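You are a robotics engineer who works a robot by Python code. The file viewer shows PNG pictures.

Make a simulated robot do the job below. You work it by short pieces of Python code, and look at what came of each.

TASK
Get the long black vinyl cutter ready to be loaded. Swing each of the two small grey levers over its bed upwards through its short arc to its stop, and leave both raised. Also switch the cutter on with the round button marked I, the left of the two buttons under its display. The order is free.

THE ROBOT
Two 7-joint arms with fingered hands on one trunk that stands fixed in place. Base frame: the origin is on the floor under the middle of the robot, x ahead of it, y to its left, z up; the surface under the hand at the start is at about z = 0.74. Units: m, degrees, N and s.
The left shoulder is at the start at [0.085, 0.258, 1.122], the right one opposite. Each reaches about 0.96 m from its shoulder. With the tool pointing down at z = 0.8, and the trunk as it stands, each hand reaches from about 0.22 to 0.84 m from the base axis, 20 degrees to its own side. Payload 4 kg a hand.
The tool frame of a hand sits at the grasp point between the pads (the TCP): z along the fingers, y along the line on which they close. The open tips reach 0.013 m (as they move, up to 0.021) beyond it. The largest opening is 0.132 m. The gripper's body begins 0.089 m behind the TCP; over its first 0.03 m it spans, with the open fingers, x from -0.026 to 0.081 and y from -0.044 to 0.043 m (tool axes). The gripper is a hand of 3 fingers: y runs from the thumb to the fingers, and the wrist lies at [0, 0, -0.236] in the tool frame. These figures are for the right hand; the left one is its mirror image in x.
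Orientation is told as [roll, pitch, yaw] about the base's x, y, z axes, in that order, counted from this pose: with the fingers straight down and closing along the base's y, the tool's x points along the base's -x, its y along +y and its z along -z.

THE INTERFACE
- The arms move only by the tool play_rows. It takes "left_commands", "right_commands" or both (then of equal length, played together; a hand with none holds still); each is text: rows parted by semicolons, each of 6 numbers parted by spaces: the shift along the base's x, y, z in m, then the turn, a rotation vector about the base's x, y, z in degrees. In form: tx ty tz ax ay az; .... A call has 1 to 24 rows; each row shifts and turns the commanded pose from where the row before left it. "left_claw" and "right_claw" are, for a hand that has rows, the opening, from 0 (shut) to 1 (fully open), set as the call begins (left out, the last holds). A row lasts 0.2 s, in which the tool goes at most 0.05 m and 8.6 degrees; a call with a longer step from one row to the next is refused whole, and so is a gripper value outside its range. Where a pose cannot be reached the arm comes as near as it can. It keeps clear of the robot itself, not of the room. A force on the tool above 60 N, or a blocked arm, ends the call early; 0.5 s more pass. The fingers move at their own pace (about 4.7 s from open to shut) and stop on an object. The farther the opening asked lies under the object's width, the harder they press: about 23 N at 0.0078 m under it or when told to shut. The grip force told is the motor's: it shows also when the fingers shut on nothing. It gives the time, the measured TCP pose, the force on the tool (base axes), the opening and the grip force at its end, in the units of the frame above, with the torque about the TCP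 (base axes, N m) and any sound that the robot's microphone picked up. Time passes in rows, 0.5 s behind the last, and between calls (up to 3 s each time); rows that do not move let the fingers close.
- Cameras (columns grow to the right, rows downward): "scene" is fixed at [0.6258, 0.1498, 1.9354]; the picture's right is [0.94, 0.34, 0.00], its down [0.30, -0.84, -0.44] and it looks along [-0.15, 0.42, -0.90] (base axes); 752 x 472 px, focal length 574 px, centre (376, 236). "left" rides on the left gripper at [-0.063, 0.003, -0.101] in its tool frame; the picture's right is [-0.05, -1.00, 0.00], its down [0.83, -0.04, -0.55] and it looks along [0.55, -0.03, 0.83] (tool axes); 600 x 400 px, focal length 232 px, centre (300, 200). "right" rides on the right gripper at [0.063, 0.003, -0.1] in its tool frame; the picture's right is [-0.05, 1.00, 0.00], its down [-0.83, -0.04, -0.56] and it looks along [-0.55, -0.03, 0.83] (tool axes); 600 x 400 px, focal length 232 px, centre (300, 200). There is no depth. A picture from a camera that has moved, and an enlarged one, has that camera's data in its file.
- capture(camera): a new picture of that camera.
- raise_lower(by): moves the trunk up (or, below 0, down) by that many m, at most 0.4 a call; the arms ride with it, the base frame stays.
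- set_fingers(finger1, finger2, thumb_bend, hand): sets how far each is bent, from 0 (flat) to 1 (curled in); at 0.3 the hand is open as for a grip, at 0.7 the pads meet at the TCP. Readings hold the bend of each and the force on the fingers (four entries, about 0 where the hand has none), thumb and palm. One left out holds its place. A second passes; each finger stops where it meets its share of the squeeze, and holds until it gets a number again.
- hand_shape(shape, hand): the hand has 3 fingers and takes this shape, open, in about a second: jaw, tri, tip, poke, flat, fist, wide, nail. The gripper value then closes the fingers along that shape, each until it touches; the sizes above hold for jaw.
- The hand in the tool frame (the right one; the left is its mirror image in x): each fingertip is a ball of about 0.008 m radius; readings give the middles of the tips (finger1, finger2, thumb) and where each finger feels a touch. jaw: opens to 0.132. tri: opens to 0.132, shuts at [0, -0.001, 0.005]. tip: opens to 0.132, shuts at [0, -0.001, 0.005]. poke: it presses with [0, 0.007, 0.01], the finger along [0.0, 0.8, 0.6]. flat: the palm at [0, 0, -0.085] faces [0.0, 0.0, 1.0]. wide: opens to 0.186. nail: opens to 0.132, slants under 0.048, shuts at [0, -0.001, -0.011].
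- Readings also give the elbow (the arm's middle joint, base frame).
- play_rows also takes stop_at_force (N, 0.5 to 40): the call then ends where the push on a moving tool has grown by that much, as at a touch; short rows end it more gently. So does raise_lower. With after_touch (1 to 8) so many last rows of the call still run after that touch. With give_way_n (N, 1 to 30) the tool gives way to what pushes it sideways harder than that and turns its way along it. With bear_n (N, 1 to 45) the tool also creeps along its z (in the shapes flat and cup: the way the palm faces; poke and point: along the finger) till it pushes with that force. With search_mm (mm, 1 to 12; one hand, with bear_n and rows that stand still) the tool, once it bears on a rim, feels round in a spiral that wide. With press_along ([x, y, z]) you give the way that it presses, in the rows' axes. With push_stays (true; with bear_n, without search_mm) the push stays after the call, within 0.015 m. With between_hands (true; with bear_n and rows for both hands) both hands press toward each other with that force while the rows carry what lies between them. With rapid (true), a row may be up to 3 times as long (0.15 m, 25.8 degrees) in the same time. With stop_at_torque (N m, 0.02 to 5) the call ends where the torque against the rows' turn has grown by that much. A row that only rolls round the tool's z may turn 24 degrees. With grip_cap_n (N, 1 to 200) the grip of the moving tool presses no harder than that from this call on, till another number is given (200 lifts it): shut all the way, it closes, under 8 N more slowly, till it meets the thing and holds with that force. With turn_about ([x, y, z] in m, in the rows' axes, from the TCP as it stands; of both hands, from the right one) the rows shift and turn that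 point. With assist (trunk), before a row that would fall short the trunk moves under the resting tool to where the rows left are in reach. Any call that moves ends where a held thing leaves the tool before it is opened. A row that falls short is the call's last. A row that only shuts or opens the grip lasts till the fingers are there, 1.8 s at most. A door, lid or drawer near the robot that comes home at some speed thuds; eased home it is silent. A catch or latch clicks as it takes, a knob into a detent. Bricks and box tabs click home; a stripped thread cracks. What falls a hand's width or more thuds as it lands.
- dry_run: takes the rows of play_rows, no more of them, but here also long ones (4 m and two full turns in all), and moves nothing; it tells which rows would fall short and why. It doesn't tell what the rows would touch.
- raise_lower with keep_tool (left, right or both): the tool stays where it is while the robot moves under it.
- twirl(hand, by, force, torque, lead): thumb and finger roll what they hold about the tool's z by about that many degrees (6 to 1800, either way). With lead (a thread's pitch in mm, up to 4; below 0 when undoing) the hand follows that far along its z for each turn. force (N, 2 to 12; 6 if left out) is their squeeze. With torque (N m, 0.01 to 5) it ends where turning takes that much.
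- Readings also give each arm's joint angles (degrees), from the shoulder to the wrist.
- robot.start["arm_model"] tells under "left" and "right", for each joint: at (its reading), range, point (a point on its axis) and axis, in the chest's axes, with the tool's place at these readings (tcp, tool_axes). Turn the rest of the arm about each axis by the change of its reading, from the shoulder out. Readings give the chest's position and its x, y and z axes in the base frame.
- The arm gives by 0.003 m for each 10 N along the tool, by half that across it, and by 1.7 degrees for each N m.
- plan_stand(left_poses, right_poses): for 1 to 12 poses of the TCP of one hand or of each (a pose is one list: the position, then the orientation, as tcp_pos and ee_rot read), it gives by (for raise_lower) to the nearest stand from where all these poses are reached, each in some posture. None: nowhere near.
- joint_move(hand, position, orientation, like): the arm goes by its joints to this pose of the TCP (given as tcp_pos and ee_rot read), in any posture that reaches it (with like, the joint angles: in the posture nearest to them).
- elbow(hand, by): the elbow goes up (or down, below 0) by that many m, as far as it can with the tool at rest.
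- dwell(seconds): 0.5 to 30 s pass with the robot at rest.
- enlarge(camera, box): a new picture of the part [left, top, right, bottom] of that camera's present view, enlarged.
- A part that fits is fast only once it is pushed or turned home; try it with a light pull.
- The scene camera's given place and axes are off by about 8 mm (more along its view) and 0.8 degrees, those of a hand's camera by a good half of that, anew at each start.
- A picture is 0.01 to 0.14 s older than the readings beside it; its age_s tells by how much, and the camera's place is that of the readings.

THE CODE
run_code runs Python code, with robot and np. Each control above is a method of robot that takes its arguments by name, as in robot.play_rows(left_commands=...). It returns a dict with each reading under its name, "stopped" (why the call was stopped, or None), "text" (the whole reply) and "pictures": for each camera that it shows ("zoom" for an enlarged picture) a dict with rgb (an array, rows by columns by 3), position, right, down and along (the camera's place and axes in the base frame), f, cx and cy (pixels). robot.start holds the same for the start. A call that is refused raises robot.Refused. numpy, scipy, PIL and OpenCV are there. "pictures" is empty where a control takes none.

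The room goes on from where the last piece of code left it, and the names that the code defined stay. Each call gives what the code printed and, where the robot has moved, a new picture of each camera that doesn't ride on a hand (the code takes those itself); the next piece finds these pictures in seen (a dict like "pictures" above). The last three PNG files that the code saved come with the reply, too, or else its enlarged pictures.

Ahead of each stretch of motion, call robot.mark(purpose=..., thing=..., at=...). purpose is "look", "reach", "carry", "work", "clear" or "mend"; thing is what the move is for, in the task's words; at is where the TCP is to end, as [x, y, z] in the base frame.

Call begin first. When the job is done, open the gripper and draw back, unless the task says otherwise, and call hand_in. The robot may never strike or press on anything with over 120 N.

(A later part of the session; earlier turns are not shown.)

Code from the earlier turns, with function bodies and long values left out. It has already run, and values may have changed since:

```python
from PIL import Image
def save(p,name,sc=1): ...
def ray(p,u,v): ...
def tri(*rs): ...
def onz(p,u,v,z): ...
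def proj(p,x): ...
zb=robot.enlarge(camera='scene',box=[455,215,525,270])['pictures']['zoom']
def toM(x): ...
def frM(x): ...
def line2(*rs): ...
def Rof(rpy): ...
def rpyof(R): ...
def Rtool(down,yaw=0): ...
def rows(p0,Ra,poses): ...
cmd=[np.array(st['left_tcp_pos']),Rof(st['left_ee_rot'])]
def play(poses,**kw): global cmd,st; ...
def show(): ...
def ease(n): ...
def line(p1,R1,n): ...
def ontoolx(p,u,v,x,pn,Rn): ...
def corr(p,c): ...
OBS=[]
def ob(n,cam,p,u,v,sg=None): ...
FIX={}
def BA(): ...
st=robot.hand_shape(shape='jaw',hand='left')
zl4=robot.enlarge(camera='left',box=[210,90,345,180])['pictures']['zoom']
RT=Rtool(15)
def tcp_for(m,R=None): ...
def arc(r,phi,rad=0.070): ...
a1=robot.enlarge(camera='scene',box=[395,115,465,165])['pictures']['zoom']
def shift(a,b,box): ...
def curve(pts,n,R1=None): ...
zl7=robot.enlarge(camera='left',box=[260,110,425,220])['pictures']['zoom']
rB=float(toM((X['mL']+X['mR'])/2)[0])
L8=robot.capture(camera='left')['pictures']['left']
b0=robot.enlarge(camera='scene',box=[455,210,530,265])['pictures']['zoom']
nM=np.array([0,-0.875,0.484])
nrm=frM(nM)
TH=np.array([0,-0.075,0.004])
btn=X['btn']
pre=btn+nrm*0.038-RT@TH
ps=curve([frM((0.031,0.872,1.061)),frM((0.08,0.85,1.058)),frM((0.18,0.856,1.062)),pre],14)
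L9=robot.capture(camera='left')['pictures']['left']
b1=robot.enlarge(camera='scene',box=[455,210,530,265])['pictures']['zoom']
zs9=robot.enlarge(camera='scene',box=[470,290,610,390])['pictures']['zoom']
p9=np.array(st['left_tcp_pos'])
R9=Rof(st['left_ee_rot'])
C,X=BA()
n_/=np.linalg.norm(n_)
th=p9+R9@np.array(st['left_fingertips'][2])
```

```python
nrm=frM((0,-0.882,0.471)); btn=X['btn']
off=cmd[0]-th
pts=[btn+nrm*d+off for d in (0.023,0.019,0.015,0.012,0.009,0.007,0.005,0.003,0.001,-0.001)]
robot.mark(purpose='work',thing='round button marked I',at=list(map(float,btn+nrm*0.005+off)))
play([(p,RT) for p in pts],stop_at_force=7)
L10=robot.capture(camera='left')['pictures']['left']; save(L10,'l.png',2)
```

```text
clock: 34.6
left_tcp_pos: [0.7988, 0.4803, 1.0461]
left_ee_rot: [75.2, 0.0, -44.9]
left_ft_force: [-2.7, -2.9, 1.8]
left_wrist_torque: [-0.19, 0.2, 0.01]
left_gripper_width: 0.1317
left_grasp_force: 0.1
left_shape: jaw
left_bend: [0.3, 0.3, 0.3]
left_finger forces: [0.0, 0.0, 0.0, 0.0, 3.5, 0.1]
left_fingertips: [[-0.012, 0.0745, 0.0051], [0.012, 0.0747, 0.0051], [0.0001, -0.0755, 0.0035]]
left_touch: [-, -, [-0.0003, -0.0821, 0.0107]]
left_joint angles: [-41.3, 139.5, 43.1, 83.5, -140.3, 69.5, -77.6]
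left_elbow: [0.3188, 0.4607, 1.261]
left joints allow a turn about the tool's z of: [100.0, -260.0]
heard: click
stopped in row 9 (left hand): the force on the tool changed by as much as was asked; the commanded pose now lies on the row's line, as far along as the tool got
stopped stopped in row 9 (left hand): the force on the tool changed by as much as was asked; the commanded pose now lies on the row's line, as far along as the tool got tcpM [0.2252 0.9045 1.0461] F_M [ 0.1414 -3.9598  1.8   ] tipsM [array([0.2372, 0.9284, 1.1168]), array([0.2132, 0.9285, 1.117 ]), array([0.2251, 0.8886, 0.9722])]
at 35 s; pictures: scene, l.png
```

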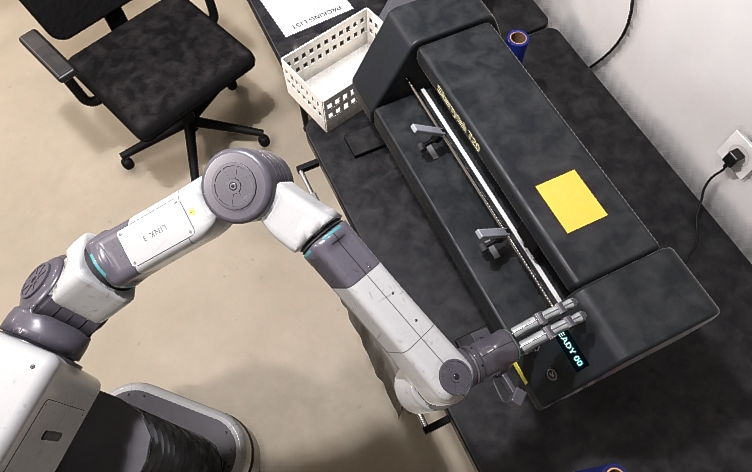

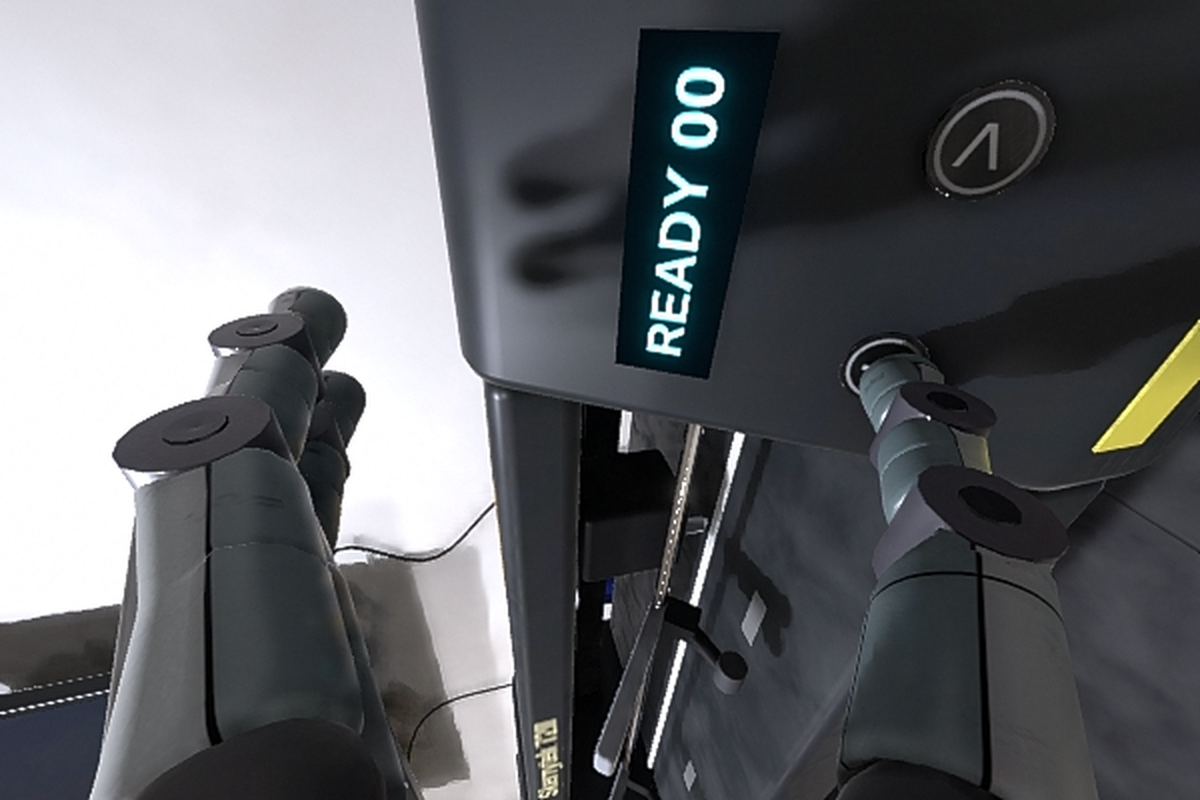

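```python
goal=cmd[0]+frM((-0.04,-0.135,0.06))
ps=curve([cmd[0]+nrm*0.035,goal],8)
d=robot.dry_run(left_commands=rows(cmd[0],cmd[1],ps))['text'];print(d)
assert 'every row is in reach' in d
robot.mark(purpose='clear',thing='vinyl cutter',at=list(map(float,goal)))
play(ps)
a3=robot.enlarge(camera='scene',box=[395,115,465,165])['pictures']['zoom']
b3=robot.enlarge(camera='scene',box=[455,210,530,265])['pictures']['zoom']
print(shift(a1,a3,(250,240,360,360)),shift(b0,b3,(250,270,350,380)))
Image.fromarray(np.vstack([a3['rgb'],b3['rgb']]).astype(np.uint8)).save('cmp.png')
save(robot.enlarge(camera='scene',box=[480,300,620,420])['pictures']['zoom'],'zs.png')
save(robot.capture(camera='left')['pictures']['left'],'l.png',2)
```

```text
every row is in reach
left fingertips at the last pose, as now bent (base frame): [[0.701, 0.423, 1.176], [0.684, 0.44, 1.176], [0.666, 0.405, 1.032]]
clock: 37.3
left_tcp_pos: [0.6766, 0.4151, 1.1048]
left_ee_rot: [75.8, -0.1, -44.9]
left_ft_force: [-0.6, 0.1, -0.5]
left_wrist_torque: [0.0, 0.03, -0.02]
left_gripper_width: 0.1317
left_grasp_force: 0.0
left_shape: jaw
left_bend: [0.3, 0.3, 0.3]
left_finger forces: [0.1, 0.1, 0.1, 0.1, 0.0, 0.0]
left_fingertips: [[-0.012, 0.0745, 0.0051], [0.012, 0.0747, 0.0051], [0.0001, -0.0755, 0.0035]]
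left_joint angles: [-24.3, 133.5, 42.1, 110.5, -136.0, 86.7, -75.6]
left_elbow: [0.2543, 0.4915, 1.3075]
left joints allow a turn about the tool's z of: [100.0, -270.0]
stopped None tcpM [0.1849 0.7719 1.1048] F_M [-0.495  -0.3536 -0.5   ] tipsM [array([0.1967, 0.7952, 1.1758]), array([0.1727, 0.7952, 1.1759]), array([0.185 , 0.7568, 1.0307])]
(0, 0, 0.9812783002853394) (0, 0, 0.9629914164543152)
at 37 s; pictures: scene, cmp.png, zs.png, l.png
```

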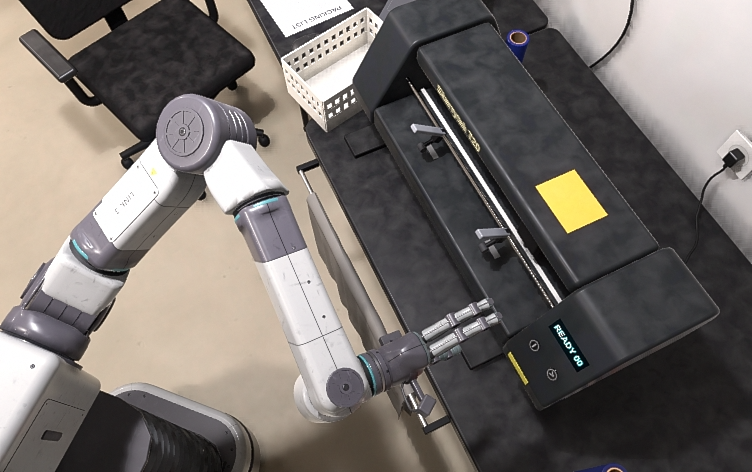

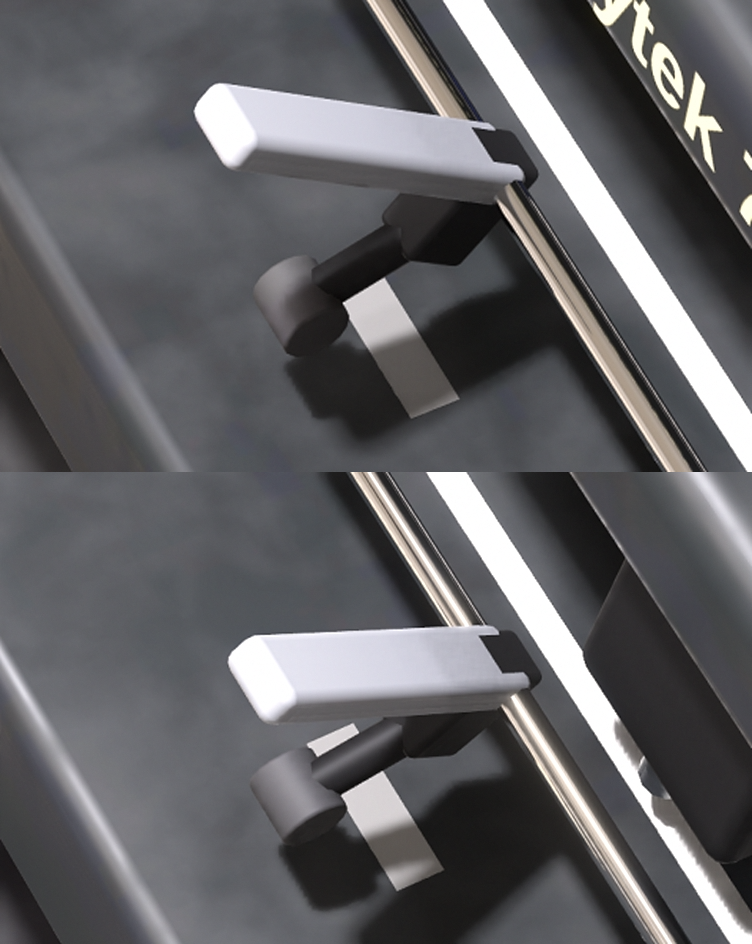

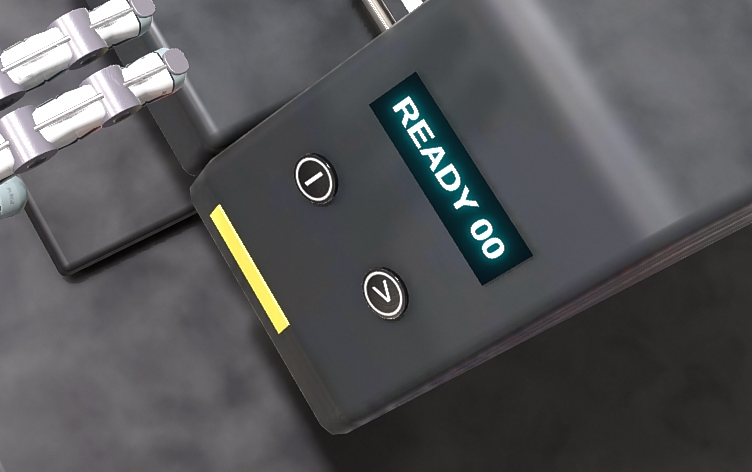

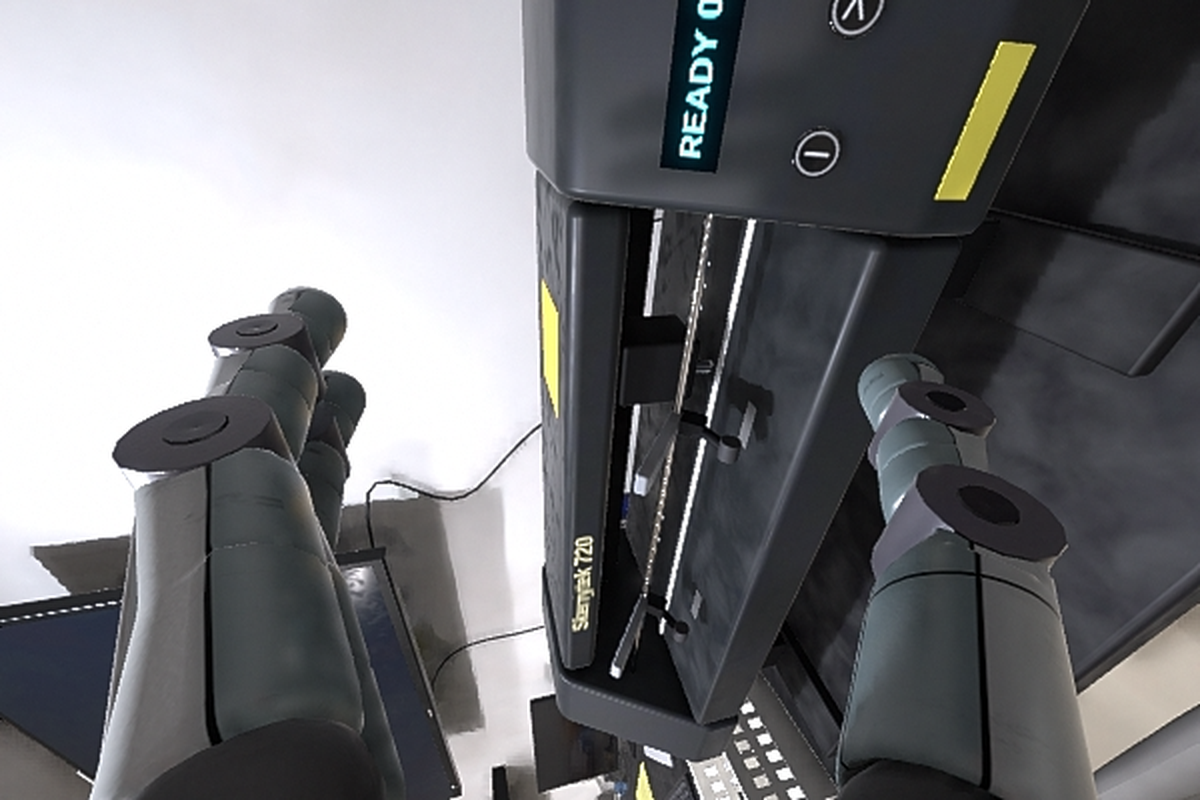

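Request:
hand_in()

```text
Handed in.
```

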